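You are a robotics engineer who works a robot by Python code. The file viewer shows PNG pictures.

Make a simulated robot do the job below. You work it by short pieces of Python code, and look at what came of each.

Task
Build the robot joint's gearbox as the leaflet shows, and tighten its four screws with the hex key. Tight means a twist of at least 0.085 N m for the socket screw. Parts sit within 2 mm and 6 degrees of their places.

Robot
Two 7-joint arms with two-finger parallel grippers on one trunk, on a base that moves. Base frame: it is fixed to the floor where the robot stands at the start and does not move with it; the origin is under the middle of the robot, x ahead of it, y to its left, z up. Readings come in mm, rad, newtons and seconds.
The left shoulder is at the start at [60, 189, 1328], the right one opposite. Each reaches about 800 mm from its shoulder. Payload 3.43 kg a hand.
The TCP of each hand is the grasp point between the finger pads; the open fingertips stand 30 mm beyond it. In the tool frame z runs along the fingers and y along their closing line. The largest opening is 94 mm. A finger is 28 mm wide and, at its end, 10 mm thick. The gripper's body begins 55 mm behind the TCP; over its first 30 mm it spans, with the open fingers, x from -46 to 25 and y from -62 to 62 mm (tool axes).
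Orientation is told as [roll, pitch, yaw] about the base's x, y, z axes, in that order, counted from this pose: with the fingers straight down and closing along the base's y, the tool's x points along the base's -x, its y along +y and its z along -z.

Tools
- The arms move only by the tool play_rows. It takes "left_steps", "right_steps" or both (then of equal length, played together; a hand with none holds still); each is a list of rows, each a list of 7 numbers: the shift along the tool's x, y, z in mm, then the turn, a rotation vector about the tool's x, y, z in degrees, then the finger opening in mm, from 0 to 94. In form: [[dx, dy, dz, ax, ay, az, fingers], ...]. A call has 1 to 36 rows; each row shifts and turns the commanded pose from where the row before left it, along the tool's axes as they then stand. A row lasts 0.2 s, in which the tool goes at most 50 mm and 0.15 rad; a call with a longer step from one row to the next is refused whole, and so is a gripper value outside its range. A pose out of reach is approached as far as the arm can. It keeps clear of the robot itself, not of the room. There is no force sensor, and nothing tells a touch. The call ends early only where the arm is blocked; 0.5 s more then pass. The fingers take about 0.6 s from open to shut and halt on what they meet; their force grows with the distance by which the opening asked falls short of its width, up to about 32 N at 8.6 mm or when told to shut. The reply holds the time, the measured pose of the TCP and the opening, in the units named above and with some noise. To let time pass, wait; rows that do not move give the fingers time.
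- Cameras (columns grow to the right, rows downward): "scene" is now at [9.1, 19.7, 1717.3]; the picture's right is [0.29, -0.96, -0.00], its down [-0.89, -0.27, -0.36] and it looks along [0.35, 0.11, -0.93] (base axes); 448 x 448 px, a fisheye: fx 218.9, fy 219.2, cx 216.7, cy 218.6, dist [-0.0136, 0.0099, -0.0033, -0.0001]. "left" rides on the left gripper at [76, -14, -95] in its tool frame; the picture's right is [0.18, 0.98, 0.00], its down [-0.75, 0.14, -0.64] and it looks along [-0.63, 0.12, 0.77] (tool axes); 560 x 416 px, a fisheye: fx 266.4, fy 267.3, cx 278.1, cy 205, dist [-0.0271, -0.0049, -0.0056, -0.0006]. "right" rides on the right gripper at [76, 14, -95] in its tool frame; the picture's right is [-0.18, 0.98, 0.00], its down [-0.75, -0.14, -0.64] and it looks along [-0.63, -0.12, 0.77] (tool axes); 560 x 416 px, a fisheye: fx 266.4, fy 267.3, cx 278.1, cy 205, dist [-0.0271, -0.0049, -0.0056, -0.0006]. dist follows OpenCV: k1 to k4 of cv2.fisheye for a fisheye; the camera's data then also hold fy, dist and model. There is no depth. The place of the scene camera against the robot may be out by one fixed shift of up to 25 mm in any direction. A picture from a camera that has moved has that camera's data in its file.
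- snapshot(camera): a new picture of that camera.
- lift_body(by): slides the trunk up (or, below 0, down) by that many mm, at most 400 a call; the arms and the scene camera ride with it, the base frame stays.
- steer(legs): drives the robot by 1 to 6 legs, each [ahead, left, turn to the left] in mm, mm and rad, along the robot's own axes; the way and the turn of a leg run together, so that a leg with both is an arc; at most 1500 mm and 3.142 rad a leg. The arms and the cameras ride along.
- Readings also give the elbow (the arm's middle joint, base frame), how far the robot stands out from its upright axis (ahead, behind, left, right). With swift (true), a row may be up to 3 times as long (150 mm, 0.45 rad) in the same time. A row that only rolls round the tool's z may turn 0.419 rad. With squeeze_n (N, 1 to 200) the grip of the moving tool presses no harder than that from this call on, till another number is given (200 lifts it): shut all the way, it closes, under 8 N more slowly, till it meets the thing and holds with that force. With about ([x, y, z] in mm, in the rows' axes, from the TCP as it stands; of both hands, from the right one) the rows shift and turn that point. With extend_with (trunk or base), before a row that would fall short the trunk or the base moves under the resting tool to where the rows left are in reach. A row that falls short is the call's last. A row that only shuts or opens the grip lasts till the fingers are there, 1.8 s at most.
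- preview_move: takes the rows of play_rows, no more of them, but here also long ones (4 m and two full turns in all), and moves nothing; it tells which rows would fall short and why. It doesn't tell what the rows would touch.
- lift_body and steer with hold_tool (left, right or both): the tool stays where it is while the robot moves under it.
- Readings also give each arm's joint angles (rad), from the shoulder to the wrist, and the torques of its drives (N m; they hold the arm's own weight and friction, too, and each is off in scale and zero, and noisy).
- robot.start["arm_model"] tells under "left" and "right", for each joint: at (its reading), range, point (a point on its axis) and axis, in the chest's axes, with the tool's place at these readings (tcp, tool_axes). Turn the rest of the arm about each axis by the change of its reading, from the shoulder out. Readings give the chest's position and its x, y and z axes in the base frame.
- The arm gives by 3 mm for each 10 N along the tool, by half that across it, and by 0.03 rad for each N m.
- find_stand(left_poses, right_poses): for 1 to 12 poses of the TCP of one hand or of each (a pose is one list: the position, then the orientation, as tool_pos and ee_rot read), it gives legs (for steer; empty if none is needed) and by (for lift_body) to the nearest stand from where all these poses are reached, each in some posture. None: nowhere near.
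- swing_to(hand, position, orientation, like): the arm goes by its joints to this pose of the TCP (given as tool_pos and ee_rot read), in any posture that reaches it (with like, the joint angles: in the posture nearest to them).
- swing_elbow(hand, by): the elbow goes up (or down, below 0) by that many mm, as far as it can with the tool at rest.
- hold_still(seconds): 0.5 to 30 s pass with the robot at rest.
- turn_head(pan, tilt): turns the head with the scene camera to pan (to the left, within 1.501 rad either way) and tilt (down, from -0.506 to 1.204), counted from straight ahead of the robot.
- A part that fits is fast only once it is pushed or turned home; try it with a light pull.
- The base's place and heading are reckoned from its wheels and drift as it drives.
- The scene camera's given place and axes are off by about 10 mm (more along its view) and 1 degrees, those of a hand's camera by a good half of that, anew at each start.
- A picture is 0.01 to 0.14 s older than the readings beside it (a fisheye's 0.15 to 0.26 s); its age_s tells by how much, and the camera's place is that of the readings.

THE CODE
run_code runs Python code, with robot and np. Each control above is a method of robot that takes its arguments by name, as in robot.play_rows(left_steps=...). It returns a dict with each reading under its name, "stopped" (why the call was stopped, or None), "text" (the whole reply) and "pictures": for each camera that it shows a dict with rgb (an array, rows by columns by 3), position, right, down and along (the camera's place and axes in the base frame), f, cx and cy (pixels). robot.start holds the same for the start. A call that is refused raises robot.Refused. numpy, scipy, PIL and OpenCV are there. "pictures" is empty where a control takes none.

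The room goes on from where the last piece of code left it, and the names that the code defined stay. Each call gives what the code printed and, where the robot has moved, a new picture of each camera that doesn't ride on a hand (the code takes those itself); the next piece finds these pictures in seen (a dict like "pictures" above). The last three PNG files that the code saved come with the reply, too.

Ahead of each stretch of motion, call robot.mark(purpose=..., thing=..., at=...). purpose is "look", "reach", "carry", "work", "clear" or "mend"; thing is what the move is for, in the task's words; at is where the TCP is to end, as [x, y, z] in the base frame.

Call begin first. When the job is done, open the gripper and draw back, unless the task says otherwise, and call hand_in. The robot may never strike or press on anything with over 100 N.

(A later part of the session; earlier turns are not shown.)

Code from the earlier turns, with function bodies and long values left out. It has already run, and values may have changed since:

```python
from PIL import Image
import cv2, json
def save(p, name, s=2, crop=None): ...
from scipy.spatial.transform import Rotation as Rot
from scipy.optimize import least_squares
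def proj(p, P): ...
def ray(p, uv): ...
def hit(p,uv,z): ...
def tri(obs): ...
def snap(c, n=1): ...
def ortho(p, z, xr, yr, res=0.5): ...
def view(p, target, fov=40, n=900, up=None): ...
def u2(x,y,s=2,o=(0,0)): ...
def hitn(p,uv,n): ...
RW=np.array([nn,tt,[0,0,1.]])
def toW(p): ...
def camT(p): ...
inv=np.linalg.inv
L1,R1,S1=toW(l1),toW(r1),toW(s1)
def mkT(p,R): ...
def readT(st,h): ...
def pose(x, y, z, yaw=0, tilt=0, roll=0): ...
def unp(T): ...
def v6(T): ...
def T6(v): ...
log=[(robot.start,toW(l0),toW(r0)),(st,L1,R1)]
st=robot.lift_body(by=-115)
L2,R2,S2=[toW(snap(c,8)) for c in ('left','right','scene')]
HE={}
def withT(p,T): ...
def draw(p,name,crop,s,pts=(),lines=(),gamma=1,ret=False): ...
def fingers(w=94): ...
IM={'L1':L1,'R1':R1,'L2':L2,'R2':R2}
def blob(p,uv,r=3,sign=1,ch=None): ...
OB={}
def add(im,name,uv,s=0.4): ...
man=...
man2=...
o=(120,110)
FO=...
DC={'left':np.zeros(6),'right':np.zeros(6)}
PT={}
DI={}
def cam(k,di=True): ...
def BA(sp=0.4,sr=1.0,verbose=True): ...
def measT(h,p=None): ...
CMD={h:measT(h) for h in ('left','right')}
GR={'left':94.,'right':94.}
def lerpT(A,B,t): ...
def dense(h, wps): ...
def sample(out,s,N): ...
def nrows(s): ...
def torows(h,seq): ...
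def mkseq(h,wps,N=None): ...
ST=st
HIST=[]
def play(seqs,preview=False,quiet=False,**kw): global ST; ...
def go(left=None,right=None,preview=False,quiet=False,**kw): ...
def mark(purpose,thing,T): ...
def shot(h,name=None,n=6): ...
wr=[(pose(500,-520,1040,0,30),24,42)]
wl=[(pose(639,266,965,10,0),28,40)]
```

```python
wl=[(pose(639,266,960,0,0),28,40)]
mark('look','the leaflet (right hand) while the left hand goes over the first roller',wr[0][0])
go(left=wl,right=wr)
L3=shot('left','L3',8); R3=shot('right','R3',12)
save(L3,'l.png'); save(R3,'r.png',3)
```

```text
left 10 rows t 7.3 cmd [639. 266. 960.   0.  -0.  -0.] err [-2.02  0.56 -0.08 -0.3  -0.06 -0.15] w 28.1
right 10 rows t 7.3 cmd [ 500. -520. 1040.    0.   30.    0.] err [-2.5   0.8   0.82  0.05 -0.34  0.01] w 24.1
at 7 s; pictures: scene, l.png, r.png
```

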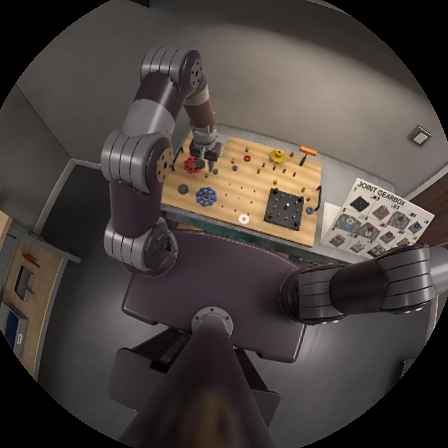

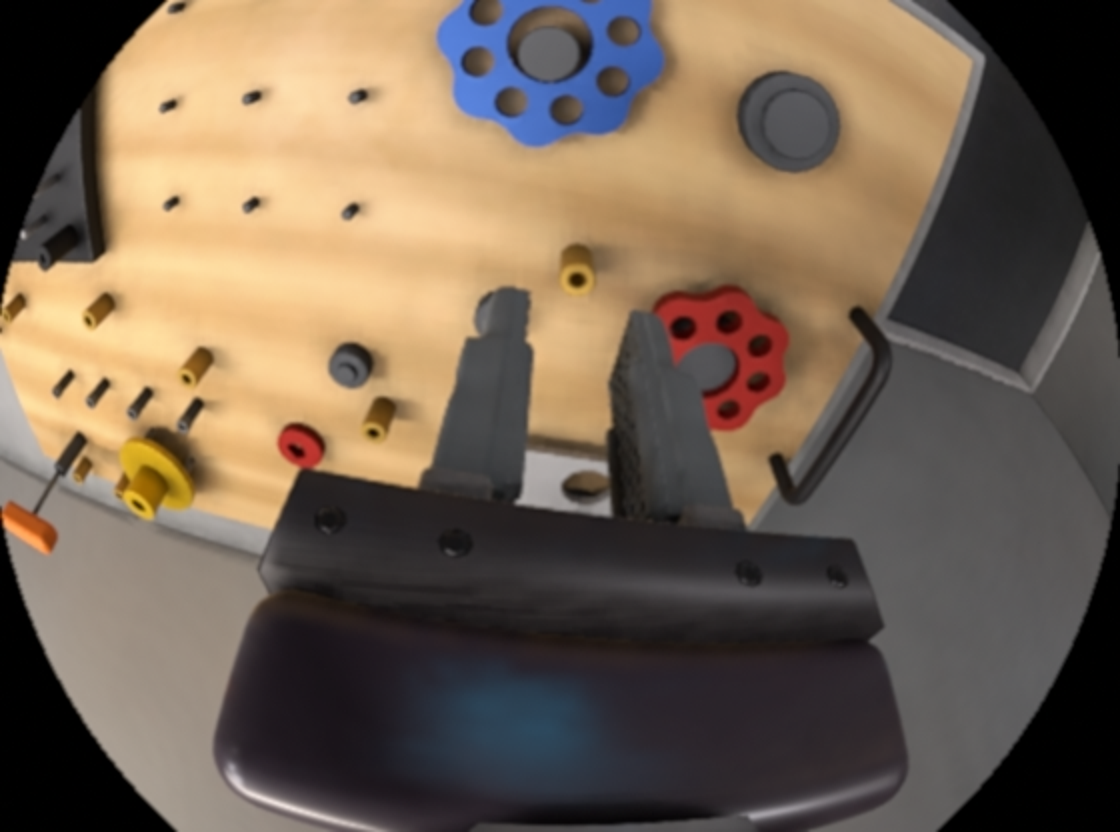

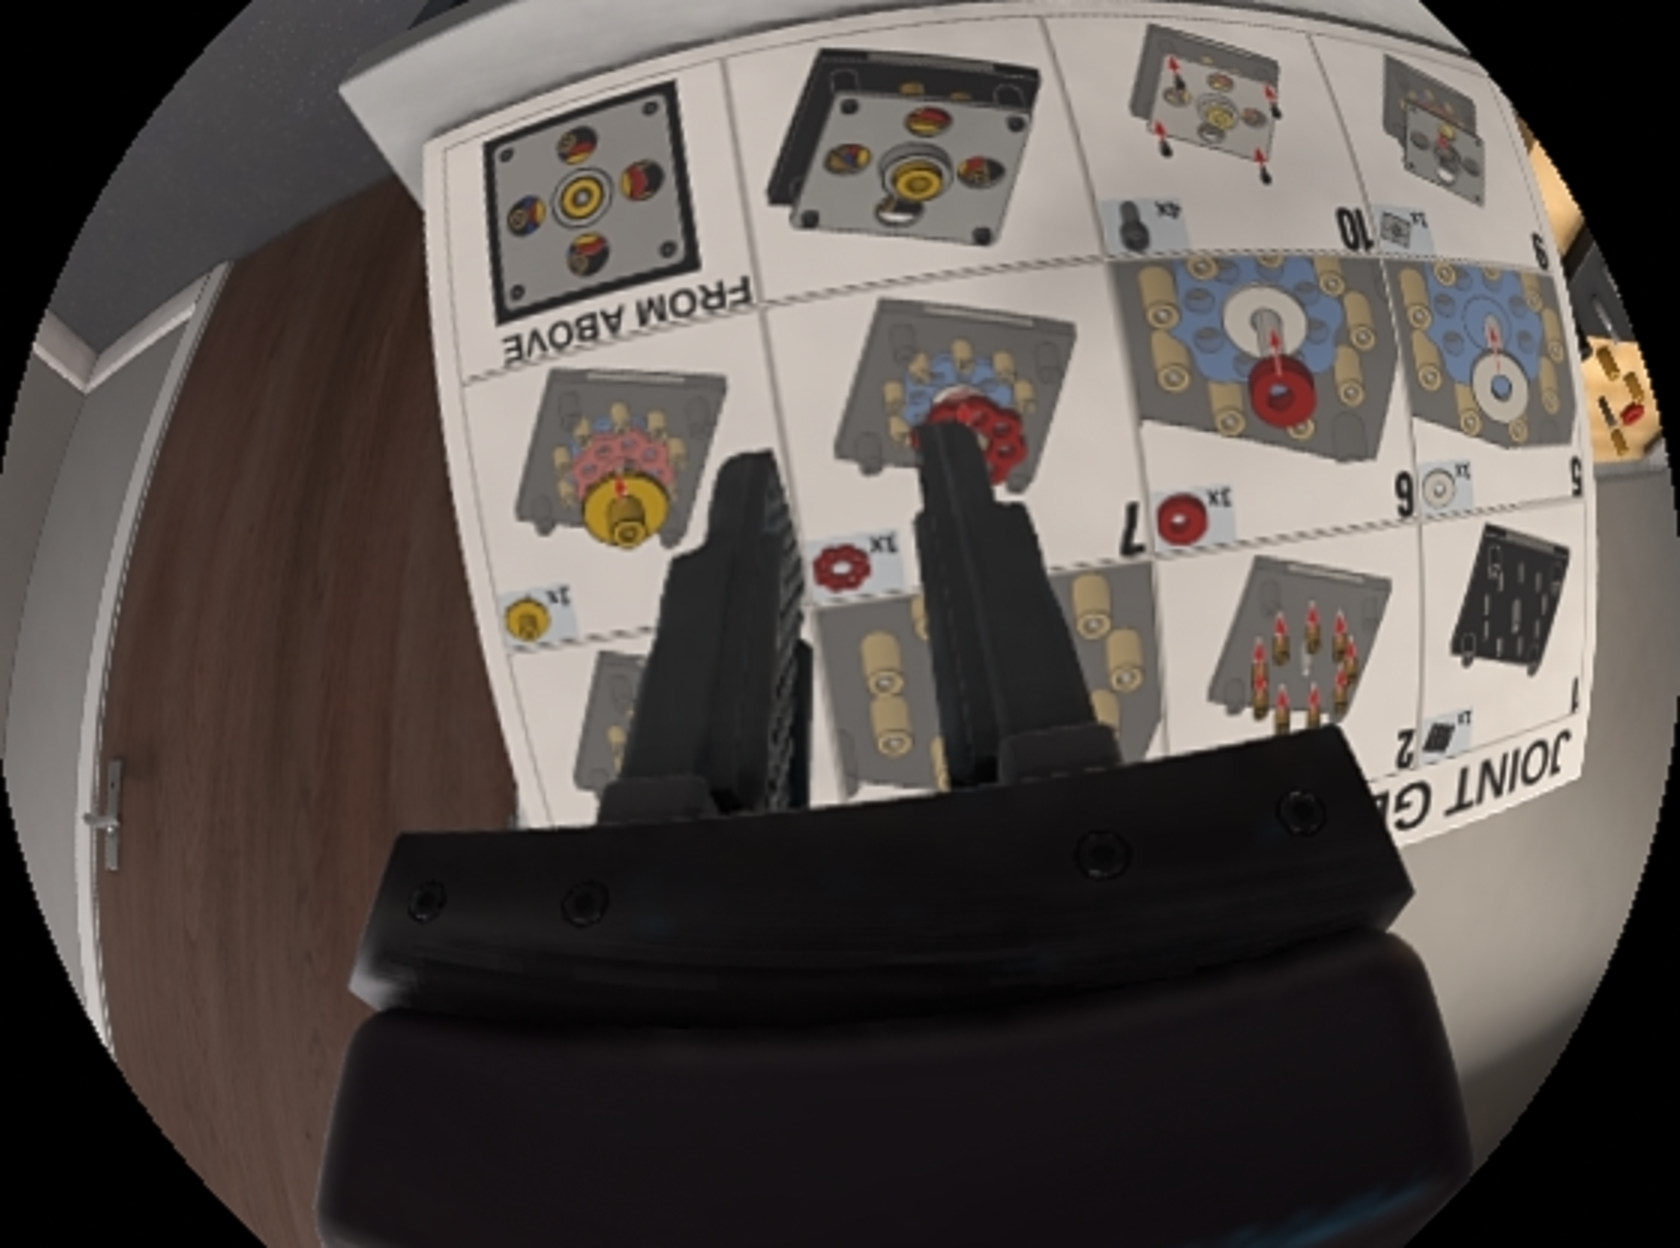

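```python
def planeview(p,O,ex,ey,W,H,res):
    X,Y=np.meshgrid(np.arange(0,W,res),np.arange(0,H,res))
    uv=proj(p,np.array(O,float)+X[...,None]*ex+Y[...,None]*ey).astype(np.float32)
    return cv2.remap(p['rgb'],uv[...,0],uv[...,1],cv2.INTER_LANCZOS4)
ey=-np.array([.504,0,.864]); ex=np.array([0,-1.,0])
Image.fromarray(planeview(cam('R3'),np.array([650,-220,1100.])+ey*90,ex,ey,440,220,.25)).save('v.png')
Image.fromarray(planeview(cam('R2'),(650,-220,1100),ex,ey,440,310,.3)).save('v2.png')
```

```text
at 7 s; pictures: v.png, v2.png
```

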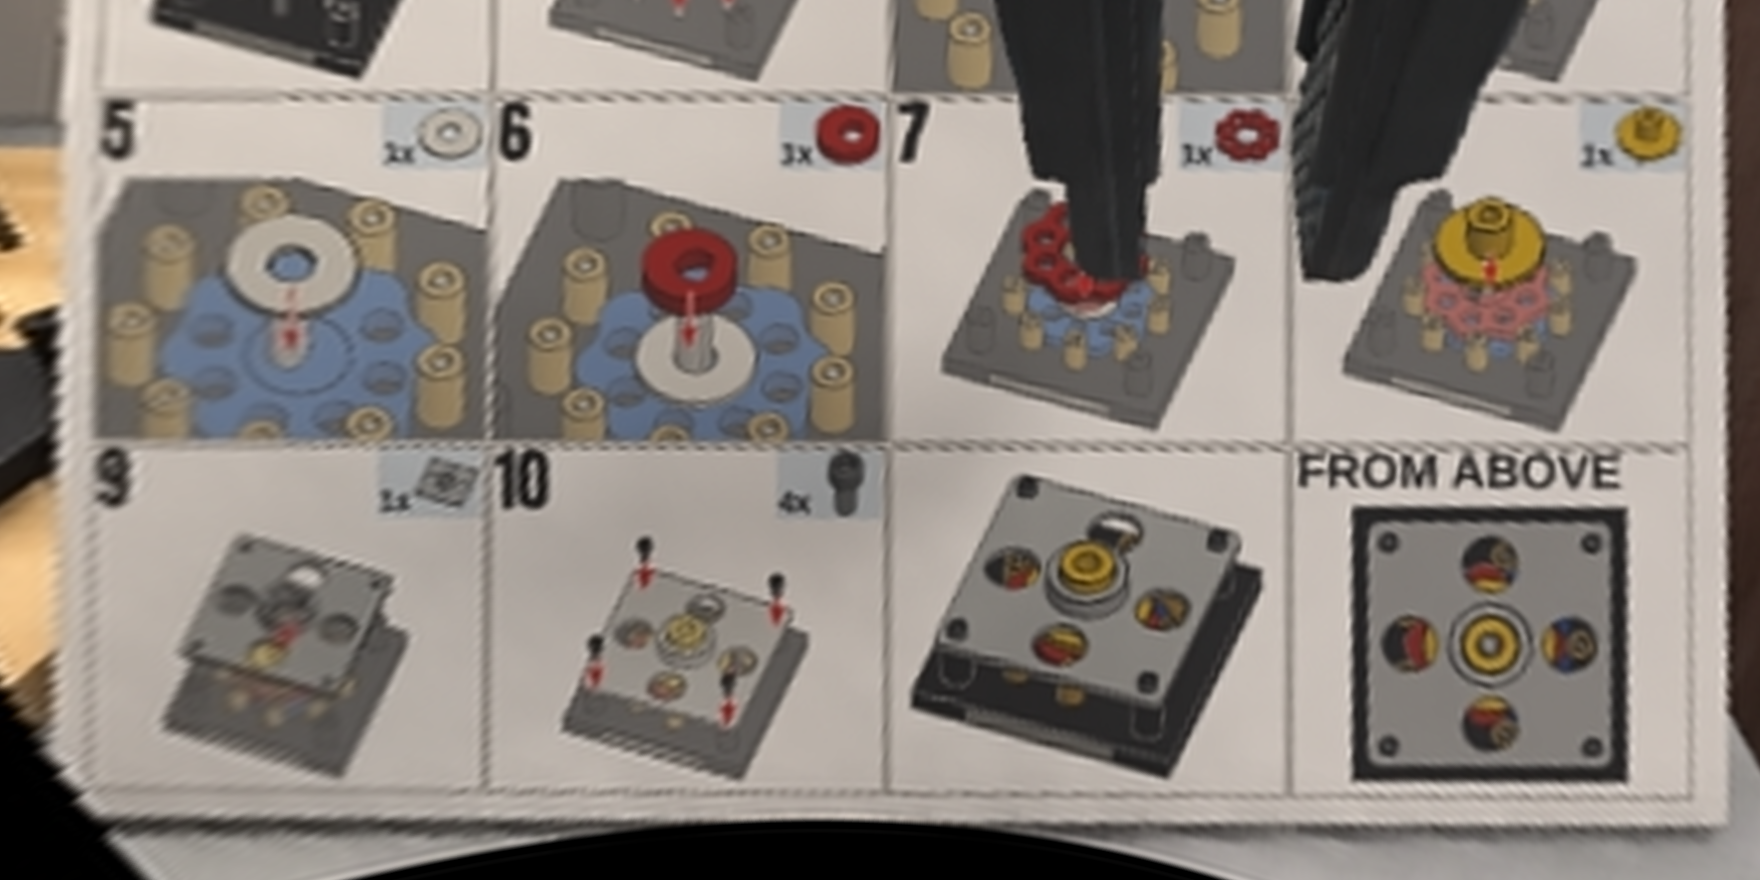

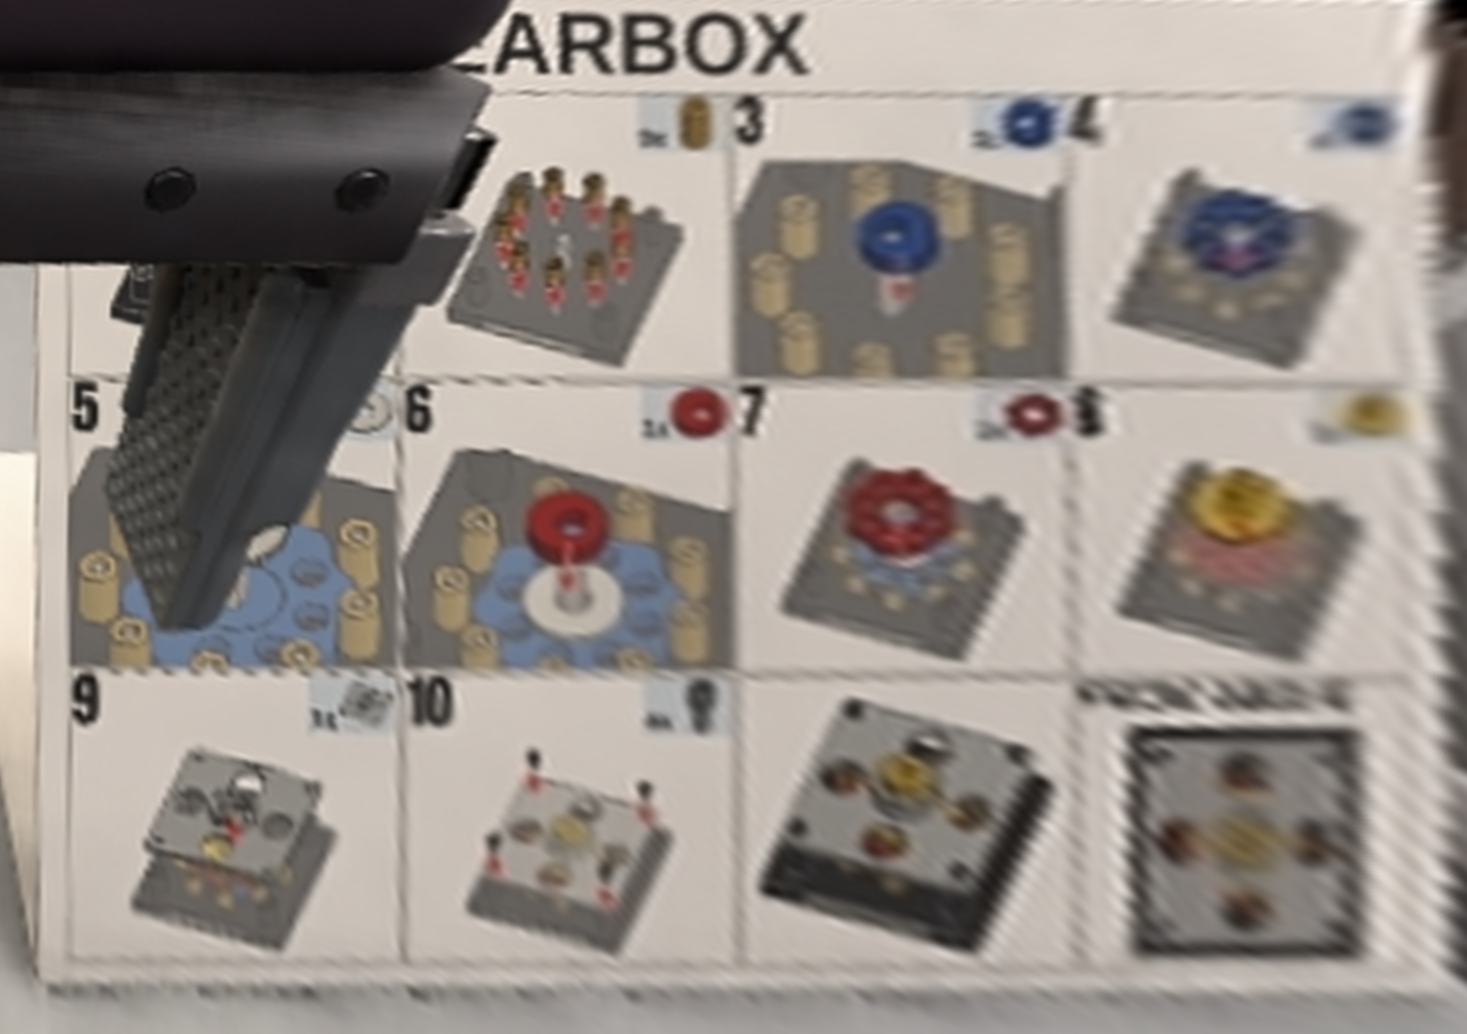

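```python
from scipy.ndimage import map_coordinates, gaussian_filter1d
def circ(c,r,a0=0,a1=360,n=72):
    a=np.radians(np.linspace(a0,a1,n)); return np.asarray(c,float)+r*np.stack([np.cos(a),np.sin(a),0*a],-1)
def chan(p,ch):
    return p['rgb'].astype(float)@np.array(ch if ch is not None else (1/3,1/3,1/3),float)
def edges(g,U,N,rng=2.5,pol=0):
    s=np.arange(-rng-1,rng+1.01,.1)
    S=U[:,None,:]+s[None,:,None]*N[:,None,:]
    v=map_coordinates(g,[S[...,1],S[...,0]],order=3,mode='nearest')
    d=gaussian_filter1d(v,4,axis=1,order=1)*10
    d=np.abs(d) if pol==0 else d*pol
    d[:,:10]=0; d[:,-10:]=0
    j=d.argmax(1); w=d.max(1); w[(j<=10)|(j>=len(s)-11)]=0
    return s[j],w
def fitcirc(p,c,r,ch=None,pol=0,arcs=((0,360),),freer=True,rng=2.5,it=3):
    # horizontal circle at fixed height; pol=+1: channel rises outwards
    g=chan(p,ch); c=np.array(c,float)
    a=np.radians(np.concatenate([np.arange(x,y,4.) for x,y in arcs])); E=np.stack([np.cos(a),np.sin(a),0*a],-1); Tg=np.stack([-np.sin(a),np.cos(a),0*a],-1)
    for i in range(it):
        U=proj(p,c+r*E); t=proj(p,c+r*E+.01*Tg)-U; N=np.stack([t[:,1],-t[:,0]],-1); N/=np.linalg.norm(N,axis=1)[:,None]
        N*=np.sign(((proj(p,c+(r+.01)*E)-U)*N).sum(1))[:,None]
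        s,w=edges(g,U,N,rng if i==0 else min(rng,1.5),pol); Q=U+s[:,None]*N; w=np.clip(w/(np.percentile(w,70)+1e-9),0,1)
        f=lambda x:(((proj(p,c+[x[0],x[1],0]+(r+(x[2] if freer else 0))*E)-Q)*N).sum(1))*w
        so=least_squares(f,np.zeros(3),loss='soft_l1',f_scale=.2); c=c+[so.x[0],so.x[1],0]; r=r+(so.x[2] if freer else 0)
    return c,r,float(np.sqrt(np.mean(so.fun**2)))
q=cam('L3')
draw(q,'l.png',(230,110,360,215),10,lines=[circ(PT['rA'],6),circ(PT['rA']-[0,0,20],6)]+[ (lambda T,l:l@T[:3,:3].T+T[:3,3])(L3['T']@inv(HE['left']),l) for l in fingers(28)],gamma=.7)
draw(withT(R3,HE['right']@T6(DC['right'])),'r.png',(220,120,350,225),10,lines=fingers(24),gamma=.5)
print(fitcirc(q,hit(q,u2(577,279),875),2.7,(.5,.5,0),1))
```

```text
(array([642.3 , 269.88, 875.  ]), np.float64(3.10928492271643), 0.07639887044849783)
at 7 s; pictures: l.png, r.png
```

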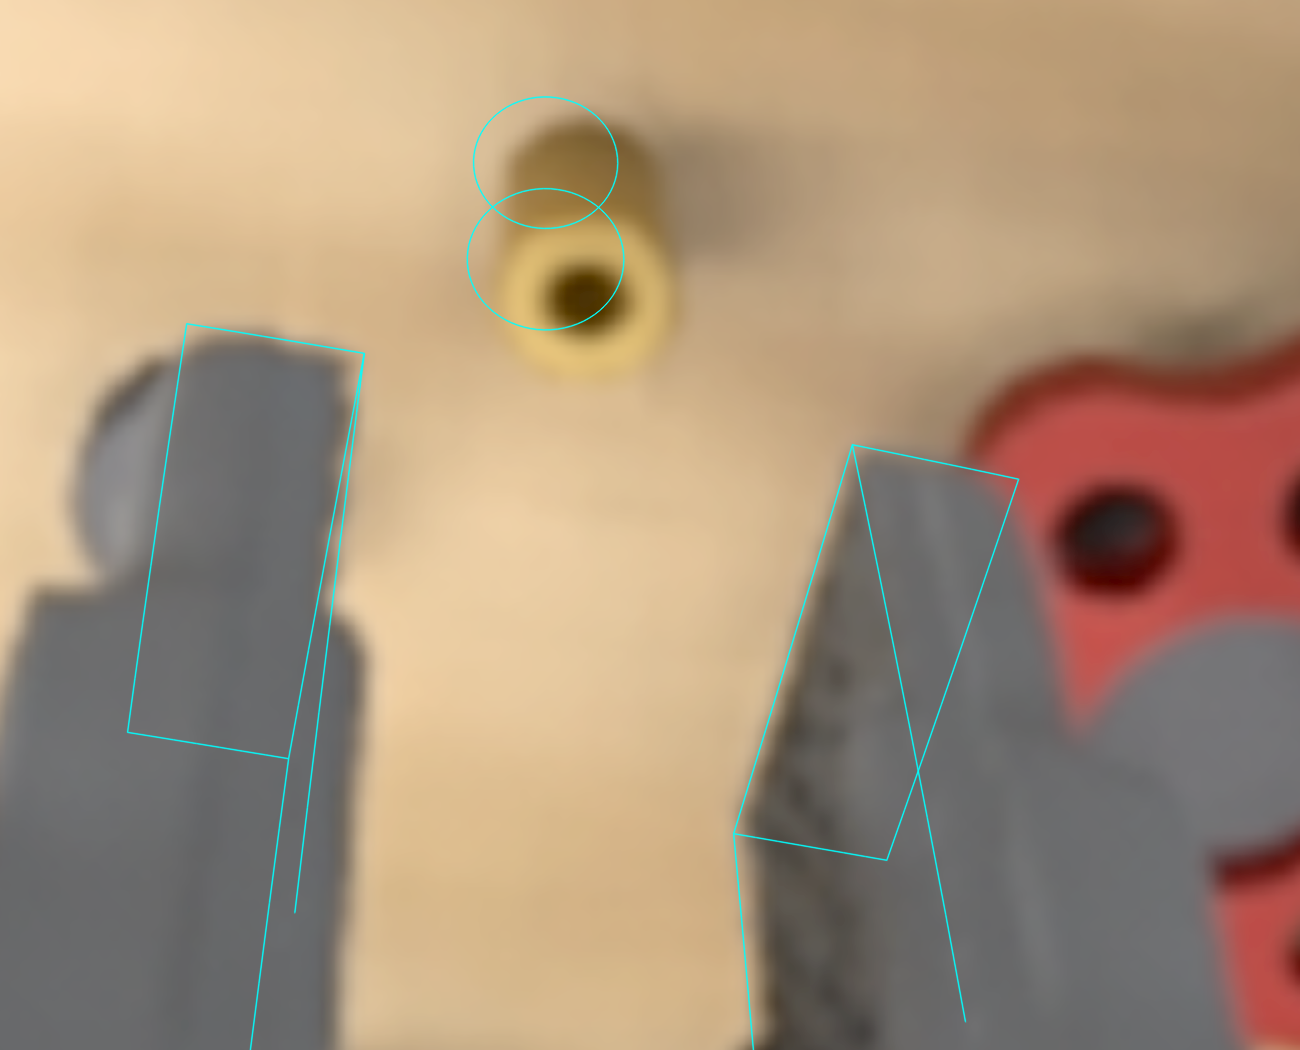

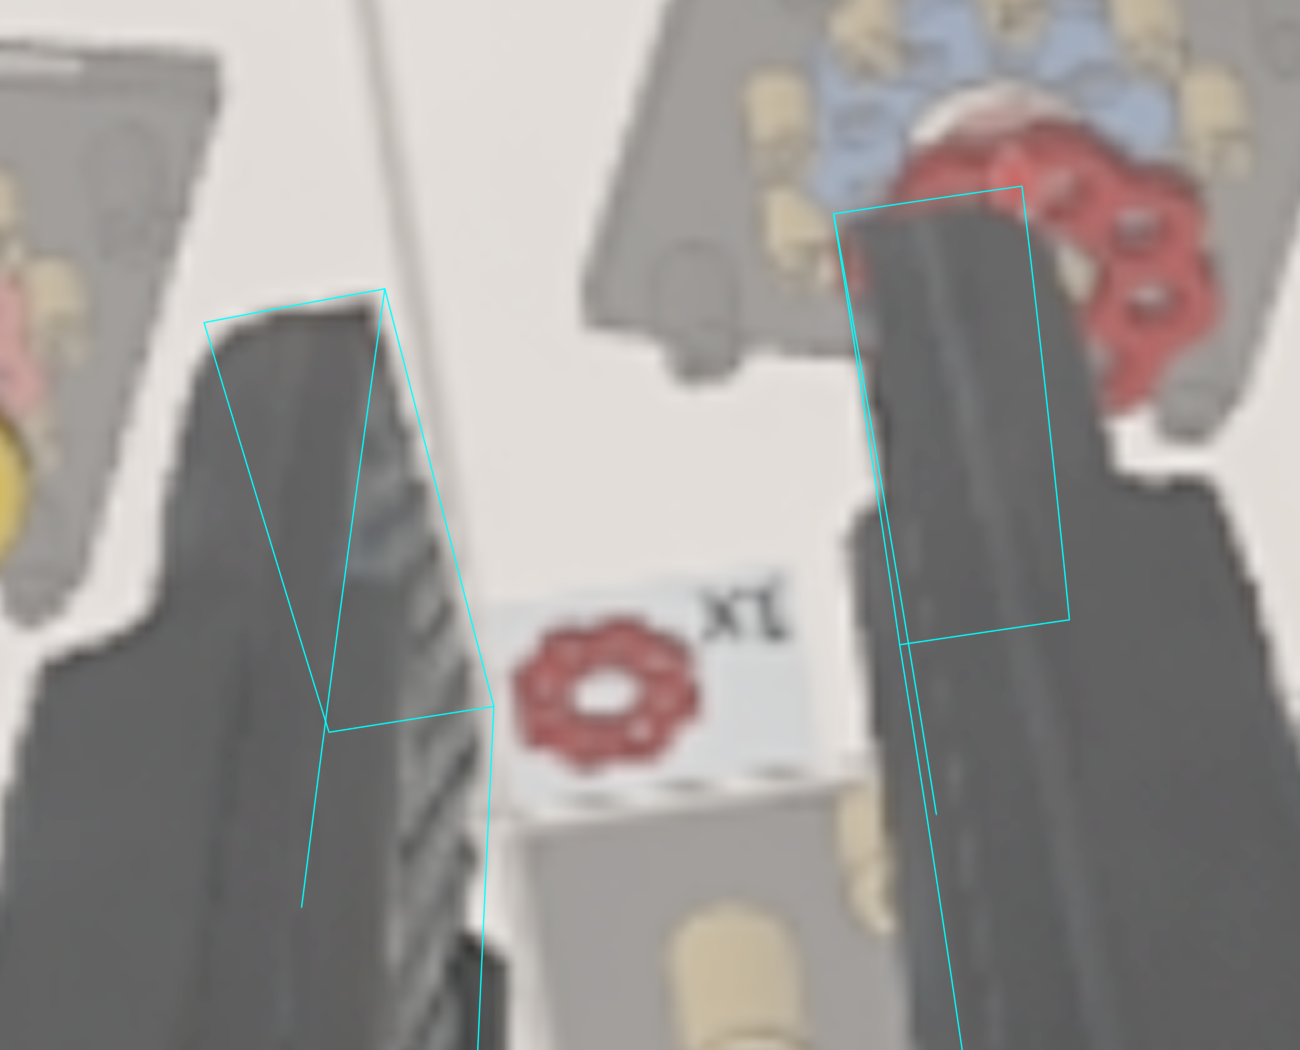

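```python
def mask_ok(p,uv,m=7):
    # outside of the fingers and the gripper body, inside the picture circle
    u,v=uv
    if not(m<u<560-m and m<v<416-m) or np.hypot(u-278,v-205)>272-m: return False
    q=withT(p,HE[p['h']]@T6(DC[p['h']])); w=p.get('w',94)
    polys=[]
    for sg in (-1,1):
        polys.append([(x,sg*(w/2+y),z) for x in (-14,14) for y,z in ((0,30),(10,30),(0,0),(12,0))])
        polys.append([(x,sg*(w/2+y),z) for x in (-17,17) for y,z in ((0,0),(16,0),(0,-55),(19,-55))])
    for P in polys:
        hull=cv2.convexHull(proj(q,np.array(P,float)).astype(np.float32))
        if cv2.pointPolygonTest(hull,(float(u),float(v)),True)>-m: return False
    body={'left':[(152,235),(428,270),(460,416),(100,416),(128,285)],'right':[(130,276),(448,241),(495,400),(100,416)]}[p['h']]
    return cv2.pointPolygonTest(np.array(body,np.float32),(float(u),float(v)),True)<-m
def silh(p,uv,r):
    g=p['rgb'].astype(float); g=g[...,0]-g[...,2]; u=np.array(uv,float)
    for it in range(5):
        x0,y0=int(round(u[0]))-r-3,int(round(u[1]))-r-3
        w=g[y0:y0+2*r+7,x0:x0+2*r+7]
        if w.shape!=(2*r+7,2*r+7): return None
        Y,X=np.mgrid[y0:y0+2*r+7,x0:x0+2*r+7]; d=np.hypot(X-u[0],Y-u[1])
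        bg=np.median(w[(d>r)&(d<r+2)]); ww=np.clip(bg-w,0,None); ww=np.clip(ww-.3*ww[d<r].max(),0,None)*(d<r+1)
        u=np.array([(ww*X).sum(),(ww*Y).sum()])/ww.sum()
    return u
pg={'p00':(458,110),'p01':(517,118),'p02':(578,128),'p10':(450,165),'p11':(507,173),'p12':(566,183),'p20':(443,218),'p21':(498,227),'p22':(554,236)}
for n,uv in pg.items():
    X=hit(cam('L1'),u2(*uv),858)
    if n=='p00': continue
    for im in ('L1','L2','R1','R2','L3'):
        u=proj(cam(im),X)
        if mask_ok(IM[im],u): add(im,n,silh(IM[im],u,6 if im=='L3' else 4),.4)
for n,uv in {'rA':(577,279),'rB':(373,432),'rD':(188,377),'rE':(91,321),'rF':(8,314)}.items():
    if n in('rF',): continue
    c,r,e=fitcirc(cam('L3'),hit(cam('L3'),u2(*uv),875),3,(.5,.5,0),1); print(n,c,r,e); add('L3',n,proj(cam('L3'),c),.3)
for n in ('rA','rB','rC','rD','rE','rF','rG'):
    for im in ('L1','L2','R1','R2'):
        if (im,n) in OB:
            u0=OB[(im,n)][0]; c,r,e=fitcirc(cam(im),hit(cam(im),u0,875),3,(.5,.5,0),1,freer=False,rng=1.5); u=proj(cam(im),c); print(n,im,(u-u0).round(1),end='; '); add(im,n,u,.5)
add('L3','bc_nl',u2(974,60),.8)
FO=[(h,(X[0],np.sign(X[1]),X[2]),94,uv,s) for h,X,uv,s in FO]
o=(230,110); FO+=[('left',(14,-1,30),28.1,u2(352,362,10,o),.5),('left',(14,1,30),28.1,u2(864,455,10,o),.5),('left',(-14,1,30),28.1,u2(748,830,10,o),1)]
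o=(220,120); FO+=[('right',(14,-1,30),24.1,u2(374,303,10,o),.5),('right',(14,1,30),24.1,u2(842,220,10,o),.5),('right',(-14,-1,30),24.1,u2(484,700,10,o),1)]
FP=np.zeros(3)
def BA(sp=0.4,sr=1.0,verbose=True):
    global FP
    names=sorted({n for _,n in OB}); names=[n for n in names if sum(1 for _,m in OB if m==n)>=2]
    ims=sorted({i for i,n in OB if n in names})
    for n in names:
        if n not in PT: PT[n]=tri([(cam(i),OB[(i,m)][0]) for i,m in OB if m==n])[0]
    x0=np.concatenate([DC['left'],DC['right']]+[DI.get(i,np.zeros(6)) for i in ims]+[PT[n] for n in names]+[FP])
    idx={i:[n for n in names if (i,n) in OB] for i in ims}
    ni={n:j for j,n in enumerate(names)}
    pre={i:(np.array([ni[n] for n in idx[i]]),np.array([OB[(i,n)][0] for n in idx[i]]),np.array([OB[(i,n)][1] for n in idx[i]])) for i in ims}
    def f(x,det=False):
        dc={'left':x[:6],'right':x[6:12]}; P=x[12+6*len(ims):-3].reshape(-1,3); fp=x[-3:]; r=[fp/[1,.7,.5]]; D={}
        Td={h:T6(dc[h]) for h in dc}
        for j,i in enumerate(ims):
            d=x[12+6*j:18+6*j]; p=IM[i]; q=withT(p,p['T']@Td[p['h']]@T6(d))
            a,uv,s=pre[i]; e=proj(q,P[a])-uv; D[i]=e
            r+=[(e/s[:,None]).ravel(),d/np.array([sp]*3+[sr]*3)]
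        for h in dc: r.append(dc[h]/np.array([4.,4,6]+[10.]*3))
        fe=[]
        for h,X,w,uv,s in FO:
            e=proj(withT(L2 if h=='left' else R2,HE[h]@Td[h]),(X[0]+np.sign(X[0])*fp[1],X[1]*(w/2+fp[0]),X[2]+fp[2]))-uv; r.append(e/s); fe.append(e)
        return (D,fe) if det else np.concatenate(r)
    sol=least_squares(f,x0,loss='soft_l1',f_scale=2,max_nfev=25,x_scale='jac'); x=sol.x
    DC['left']=x[:6]; DC['right']=x[6:12]; FP=x[-3:]
    for j,i in enumerate(ims): DI[i]=x[12+6*j:18+6*j]
    for n,P in zip(names,x[12+6*len(ims):-3].reshape(-1,3)): PT[n]=P
    C=np.sqrt(np.diag(np.linalg.inv(sol.jac.T@sol.jac)))
    if verbose:
        D,fe=f(x,True); print('\nDC',DC,FP,'\nsd',C[:12])
        for i in ims: print(i,DI[i],'rms %.2f'%np.sqrt((D[i]**2).mean()),[(n,e.round(1).tolist()) for n,e in zip(idx[i],D[i]) if np.abs(e).max()>2.5*OB[(i,n)][1]])
        print('fingers',np.array(fe).round(1).tolist())
BA()
for n in PT: print(n,PT[n])
```

```text
rA [642.3  269.88 875.  ] 3.1074141036506755 0.08005553319808918
rB [739.89 187.22 875.  ] 2.565075384553516 0.0735651952343842
rD [726.01  74.4  875.  ] 2.6006014756255245 0.07990317172728194
rE [696.65  -2.77 875.  ] 2.8801948636336077 0.08300206878603104
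rA L1 [-0.   1.4]; rA L2 [-0.2  0.4]; rA R1 [-0.1 -1.8]; rA R2 [ 0.6 -0.4]; rB L1 [-0.5  0.7]; rB L2 [-0.3  0.7]; rB R1 [0.3 0.1]; rB R2 [-0.2 -0.1]; rC L1 [-0.4  0.7]; rC L2 [-0.3  0.7]; rC R1 [-0.7  0.2]; rD L1 [-0.6  0.2]; rD L2 [-0.3 -0.1]; rD R1 [0.2 0.4]; rD R2 [-0.1  0.5]; rE L1 [-1.   0.3]; rE L2 [0.1 0.3]; rF L1 [-1.1  0.5]; rF L2 [-1.2  0.6]; rF R1 [0.2 0.5]; rF R2 [-0.   0.6]; rG L1 [-1.   0.1]; rG L2 [0.1 0.3]; rG R1 [-0.6  0.5]; rG R2 [-0.2  0.3]; 
DC {'left': array([ -2.98,   1.37, -11.04,   9.3 ,  -4.  , -11.12]), 'right': array([-3.44,  1.63, -2.99,  4.65, -1.86,  2.8 ])} [ 0.75 -0.36  0.09] 
sd [0.47 0.63 1.5  2.93 2.58 2.27 0.48 0.74 1.46 4.09 3.05 2.28]
L1 [ 0.15 -0.05 -0.85  0.52  0.09 -0.1 ] rms 0.20 []
L2 [-0.08  0.32  0.4  -0.72 -0.03  0.  ] rms 0.17 []
L3 [-0.29 -0.25  0.06  0.28 -0.28  0.01] rms 0.08 []
R1 [-0.07  0.24 -0.19 -0.39  0.45  0.39] rms 0.47 [('rA', [0.9, 3.1])]
R2 [ 0.32 -0.34  0.32  0.52 -0.19 -0.31] rms 0.17 []
fingers [[0.5, 1.1], [0.3, -0.3], [-0.4, -0.2], [0.6, 1.8], [-0.9, 1.0], [-0.0, 1.1], [0.2, 0.3], [-0.7, 0.5], [0.4, -0.1], [-0.2, -0.0], [-0.2, -0.4], [-0.2, -0.3], [0.2, -0.0], [-0.4, 0.1]]
bc_fr [ 873.89 -197.22  855.08]
bc_nl [483.9  422.92 858.7 ]
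bc_nr [ 480.22 -196.05  855.09]
pin0 [ 591.27 -103.82  890.32]
pin1 [620.66 -93.35 890.23]
pin2 [636.55 -65.93 890.36]
pin3 [630.93 -34.86 890.93]
pin4 [607.18 -14.55 891.09]
pin5 [575.87 -14.19 891.61]
pin6 [551.51 -34.33 892.  ]
pin7 [545.88 -65.11 891.74]
pin8 [561.71 -92.64 890.99]
rA [641.57 269.65 875.85]
rB [739.47 186.93 875.96]
rC [820.   144.76 873.99]
rD [724.89  74.7  875.81]
rE [694.19   0.51 877.28]
rF [ 700.57 -121.09  874.54]
rG [ 666.52 -148.95  874.14]
spacer [507.94  83.38 860.22]
p01 [531.91 122.97 861.39]
p02 [532.35 172.83 861.53]
p10 [581.41  72.52 860.33]
p11 [581.79 122.54 860.58]
p12 [582.23 172.47 860.64]
p20 [631.22  71.94 859.78]
p21 [631.8  121.99 859.9 ]
p22 [632.15 172.03 859.96]
at 7 s; pictures: none, as the robot has not moved
```

```python
import inspect
def groups(names):
    G=[[n for n in names if n.startswith('pin')],[n for n in names if n[0]=='p' and n[1].isdigit()],[n for n in names if n[0]=='r' and len(n)==2],[n for n in names if n.startswith('bc_')],[n for n in names if n.startswith('so')]]
    return [[names.index(n) for n in g] for g in G if len(g)>1]
def BA(sp=0.4,sr=1.0,verbose=True):
    global FP
    names=sorted({n for _,n in OB}); names=[n for n in names if sum(1 for _,m in OB if m==n)>=2]
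    ims=sorted({i for i,n in OB if n in names}); G=groups(names)
    for n in names:
        if n not in PT: PT[n]=tri([(cam(i),OB[(i,m)][0]) for i,m in OB if m==n])[0]
    x0=np.concatenate([DC['left'],DC['right']]+[DI.get(i,np.zeros(6)) for i in ims]+[PT[n] for n in names]+[FP])
    idx={i:[n for n in names if (i,n) in OB] for i in ims}
    ni={n:j for j,n in enumerate(names)}
    pre={i:(np.array([ni[n] for n in idx[i]]),np.array([OB[(i,n)][0] for n in idx[i]]),np.array([OB[(i,n)][1] for n in idx[i]])) for i in ims}
    def f(x,det=False):
        dc={'left':x[:6],'right':x[6:12]}; P=x[12+6*len(ims):-3].reshape(-1,3); fp=x[-3:]; r=[fp/[1,.7,.5]]; D={}
        Td={h:T6(dc[h]) for h in dc}
        for j,i in enumerate(ims):
            d=x[12+6*j:18+6*j]; p=IM[i]; q=withT(p,p['T']@Td[p['h']]@T6(d))
            a,uv,s=pre[i]; e=proj(q,P[a])-uv; D[i]=e
            r+=[(e/s[:,None]).ravel(),d/np.array([sp]*3+[sr]*3)]
        for h in dc: r.append(dc[h]/np.array([4.,4,6]+[10.]*3))
        for g in G: r.append((P[g,2]-P[g,2].mean())/.15)
        fe=[]
        for h,X,w,uv,s in FO:
            e=proj(withT(L2 if h=='left' else R2,HE[h]@Td[h]),(X[0]+np.sign(X[0])*fp[1],X[1]*(w/2+fp[0]),X[2]+fp[2]))-uv; r.append(e/s); fe.append(e)
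        return (D,fe) if det else np.concatenate(r)
    sol=least_squares(f,x0,loss='soft_l1',f_scale=2,max_nfev=25,x_scale='jac'); x=sol.x
    DC['left']=x[:6]; DC['right']=x[6:12]; FP=x[-3:]
    for j,i in enumerate(ims): DI[i]=x[12+6*j:18+6*j]
    for n,P in zip(names,x[12+6*len(ims):-3].reshape(-1,3)): PT[n]=P
    C=np.sqrt(np.diag(np.linalg.inv(sol.jac.T@sol.jac)))
    if verbose:
        D,fe=f(x,True); print('\nDC',DC,FP,'\nsd',C[:12])
        for i in ims: print(i,DI[i],'rms %.2f'%np.sqrt((D[i]**2).mean()),[(n,e.round(1).tolist()) for n,e in zip(idx[i],D[i]) if np.abs(e).max()>2.5*OB[(i,n)][1]])
        print('fingers',np.array(fe).round(1).tolist())
del OB[('R1','rA')]
BA()
for n in PT: print(n,PT[n])
def err(h): return unp(measT(h))-unp(CMD[h])
def aim(h,v,e=None):
    # command for the wanted pose v=(x,y,z,yaw,tilt,roll), less the arm's standing error
    v=np.r_[v,np.zeros(6-len(v))]; e=err(h) if e is None else e
    return pose(*(v-e))
a=PT['rA']; T=aim('left',[a[0],a[1],895,0,0,0]); print(unp(T))
assert 872<a[2]<879
mark('reach','first roller',T)
go(left=[(T,24,22)])
L4=shot('left','L4',8); save(L4,'l.png')
```

```text
DC {'left': array([ -2.71,   1.2 , -11.56,   7.57,  -5.31, -14.02]), 'right': array([-3.58,  0.54, -2.91, -2.49, -0.11, -0.57])} [ 0.75 -0.32  0.08] 
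sd [0.4  0.61 1.53 2.62 2.19 1.84 0.42 0.63 1.49 3.1  2.63 1.82]
L1 [ 0.26 -0.07 -1.07  0.66  0.26 -0.05] rms 0.23 []
L2 [-0.07  0.35  0.25 -0.76 -0.22 -0.24] rms 0.15 []
L3 [-0.46 -0.2   0.2   0.14 -0.27  0.12] rms 0.12 []
R1 [-0.02  0.01 -0.24  0.09  0.53  0.13] rms 0.14 []
R2 [ 0.28 -0.15  0.43 -0.01 -0.21 -0.17] rms 0.14 []
fingers [[0.8, 0.9], [0.5, -0.5], [-0.5, -0.0], [0.3, 1.9], [-1.1, 0.7], [-0.3, 0.8], [0.5, 0.6], [-0.7, 0.9], [0.5, -0.2], [-0.3, -0.0], [-0.3, -0.4], [-0.2, -0.4], [0.3, 0.0], [-0.6, 0.1]]
bc_fr [ 874.59 -196.75  857.42]
bc_nl [483.63 423.03 857.42]
bc_nr [ 481.4  -196.28  857.41]
pin0 [ 591.6  -104.2   892.22]
pin1 [620.88 -93.66 892.22]
pin2 [636.75 -66.17 892.23]
pin3 [631.32 -35.27 892.25]
pin4 [607.51 -15.1  892.23]
pin5 [576.36 -14.85 892.26]
pin6 [552.17 -35.05 892.29]
pin7 [546.57 -65.81 892.28]
pin8 [562.27 -93.21 892.24]
rA [641.33 269.26 877.  ]
rB [739.4  186.8  876.99]
rC [818.47 144.44 876.99]
rD [725.1   74.58 876.99]
rE [695.57  -1.01 877.02]
rF [ 700.69 -121.01  876.99]
rG [ 666.54 -148.81  876.98]
spacer [508.44  82.5  859.88]
p01 [532.44 122.3  860.56]
p02 [532.77 172.32 860.55]
p10 [581.89  71.79 860.55]
p11 [582.21 121.85 860.55]
p12 [582.54 171.87 860.54]
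p20 [631.6   71.45 860.53]
p21 [632.1  121.51 860.53]
p22 [632.35 171.58 860.52]
[643.35 268.7  895.08   0.3    0.06   0.15]
left 5 rows t 9.0 cmd [643.35 268.7  895.08   0.3    0.06   0.15] err [-0.71 -0.57 -1.72 -0.2  -0.33  0.2 ] w 24.3
at 9 s; pictures: scene, l.png
```

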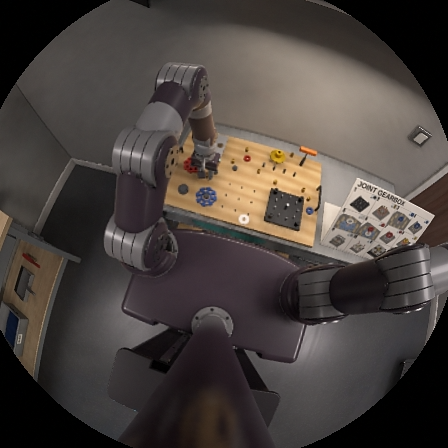

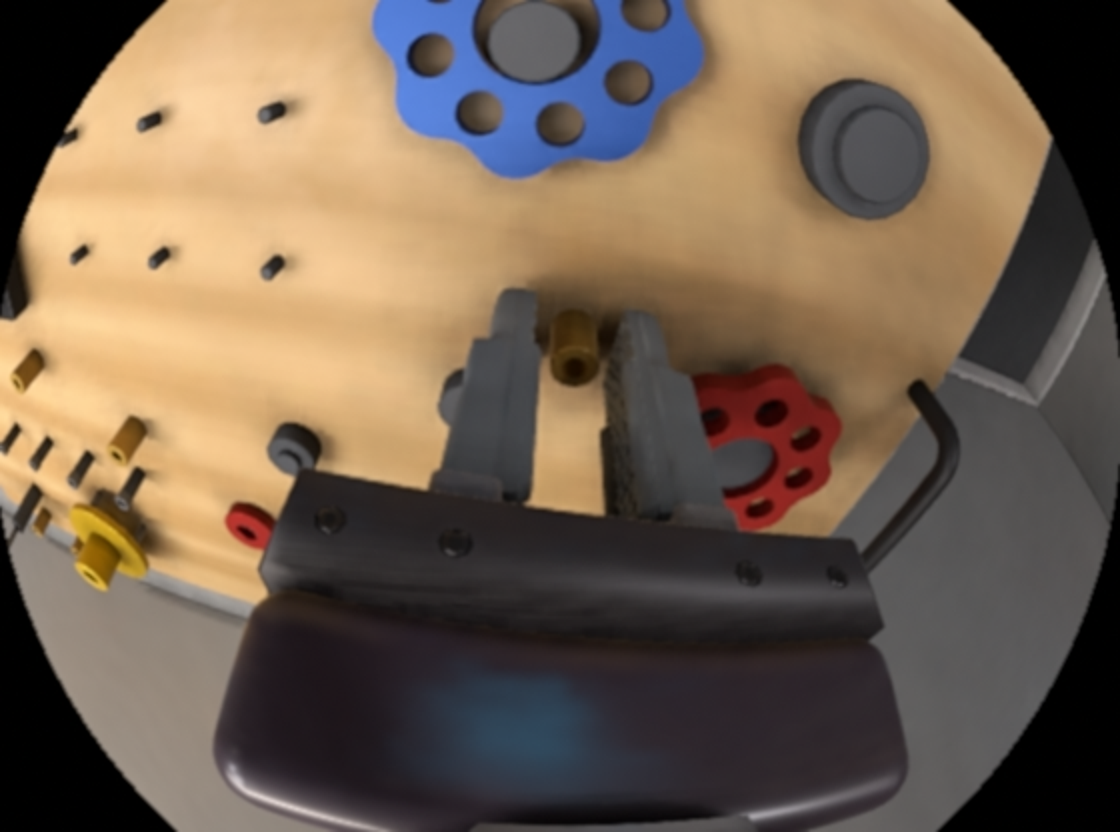

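```python
for n in ('p11','p12','p20','p21','p22'):
    add('L4',n,silh(L4,proj(cam('L4'),PT[n]),8),.4)
# blue disc holes, top face
uvs={'h0':(430,55),'h1':(480,112),'h2':(561,123),'h3':(628,82)}
for n,uv in uvs.items():
    X=hit(cam('L4'),u2(*uv),864)
    for im in ('L4','L3','L2','L1'):
        c,r,e=fitcirc(cam(im),X,5.5,(-1,0,1),1); print(n,im,c,round(r,2),round(e,2)); add(im,'bd'+n,proj(cam(im),c),.3)
for im in ('L4','L3','L2','L1'):
    c,r,e=fitcirc(cam(im),hit(cam('L4'),u2(875,155),880),12,None,0); print('post',im,c,r,e)
c,r,e=fitcirc(cam('L4'),hit(cam('L4'),u2(575,366),877),3,(.5,.5,0),1); print(c,r,e); add('L4','rA',proj(cam('L4'),c),.3)
for n,uv in {'rD':(119,455),'rE':(19,383)}.items():
    c,r,e=fitcirc(cam('L4'),hit(cam('L4'),u2(*uv),877),3,(.5,.5,0),1); print(n,c,r,e); add('L4',n,proj(cam('L4'),c),.5)
BA(sp=1.0,sr=1.5)
print({n:PT[n] for n in ('rA','p22','bdh0','bdh1','pin0','bc_nl')})
a=PT['rA']
draw(cam('L4'),'l.png',(250,130,330,210),14,lines=[circ(a,6.3),circ(a,3),circ(a-[0,0,20],6.3)],gamma=.6)
for H in HIST: print(unp(readT(H,'left')),H['left_joint angles'],H['chest position'])
print(unp(measT('left',L3)),unp(measT('left',L4)))
```

```text
h0 L4 [566.76 217.35 864.  ] 5.83 0.09
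h0 L3 [564.77 217.71 864.  ] 5.79 0.06
h0 L2 [564.31 217.29 864.  ] 5.14 0.13
h0 L1 [564.69 216.94 864.  ] 4.79 0.08
h1 L4 [580.66 231.91 864.  ] 5.84 0.1
h1 L3 [578.78 232.36 864.  ] 5.73 0.09
h1 L2 [578.24 231.8  864.  ] 4.88 0.11
h1 L1 [578.77 231.31 864.  ] 4.79 0.13
h2 L4 [580.16 251.99 864.  ] 5.8 0.11
h2 L3 [578.37 252.53 864.  ] 5.72 0.13
h2 L2 [577.86 252.08 864.  ] 4.85 0.14
h2 L1 [578.25 251.57 864.  ] 4.81 0.11
h3 L4 [565.73 265.86 864.  ] 5.82 0.1
h3 L3 [563.83 266.59 864.  ] 5.76 0.09
h3 L2 [563.49 266.1  864.  ] 4.91 0.2
h3 L1 [564.06 265.43 864.  ] 4.77 0.21
post L4 [560.55 329.24 880.  ] 12.4379955570384 0.13042308636198116
post L3 [559.28 329.88 880.  ] 12.065252805944649 0.4071831588533139
post L2 [559.41 330.01 880.  ] 15.150457259760637 0.3404283622181699
post L1 [560.85 330.47 880.  ] 15.660579356719659 0.2836679380380617
[642.69 268.66 877.  ] 3.228003427623818 0.21235925874349013
rD [724.53  76.59 877.  ] 2.5805888577842473 0.135359660753071
rE [695.57   1.49 877.  ] 3.081550465299523 0.11852063187185849

DC {'left': array([ -2.17,   0.38, -10.65,   3.4 ,  -8.32, -14.13]), 'right': array([-3.21,  0.19, -3.17, -5.3 , -3.11,  0.42])} [ 0.7  -0.32  0.07] 
sd [0.44 0.66 1.5  3.22 2.62 2.35 0.47 0.66 1.46 3.45 3.07 2.33]
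L1 [ 0.7  -0.19 -2.11  0.4   0.44  0.  ] rms 0.18 []
L2 [-0.1   0.53  0.72 -0.11 -0.58  0.26] rms 0.14 []
L3 [-1.22  0.12  1.2  -0.29  0.37  0.41] rms 0.07 []
L4 [ 0.23  0.02 -1.   -0.04 -0.46 -0.97] rms 0.09 []
R1 [-0.08 -0.12 -0.53  0.01  0.37  0.07] rms 0.12 []
R2 [ 0.34 -0.44  1.3   0.02 -0.2  -0.15] rms 0.09 []
fingers [[0.2, 0.9], [0.1, -0.4], [-0.1, -0.0], [0.7, 2.0], [-0.8, 0.8], [0.1, 0.7], [0.4, 0.5], [-0.7, 0.7], [0.3, -0.2], [-0.2, -0.0], [-0.3, -0.4], [-0.1, -0.4], [0.2, 0.0], [-0.3, -0.1]]
{'rA': array([643.02, 268.96, 876.06]), 'p22': array([634.14, 171.26, 859.12]), 'bdh0': array([566.6 , 217.26, 861.72]), 'bdh1': array([580.8 , 231.92, 861.14]), 'pin0': array([ 592.57, -104.76,  891.28]), 'bc_nl': array([485.82, 422.45, 856.2 ])}
[637.66 266.17 959.9   -0.28  -0.11  -0.06] [-0.026, 0.646, 0.283, 1.859, 0.005, 0.356, 0.021] [223.8, 19.2, 1213.1]
[643.01 267.49 895.4    0.3   -0.29   0.4 ] [-0.024, 0.82, 0.33, 1.742, -0.019, 0.251, 0.049] [223.8, 18.9, 1213.1]
[636.98 266.56 959.92  -0.3   -0.06  -0.15] [642.64 268.12 893.36   0.11  -0.28   0.34]
at 9 s; pictures: l.png
```

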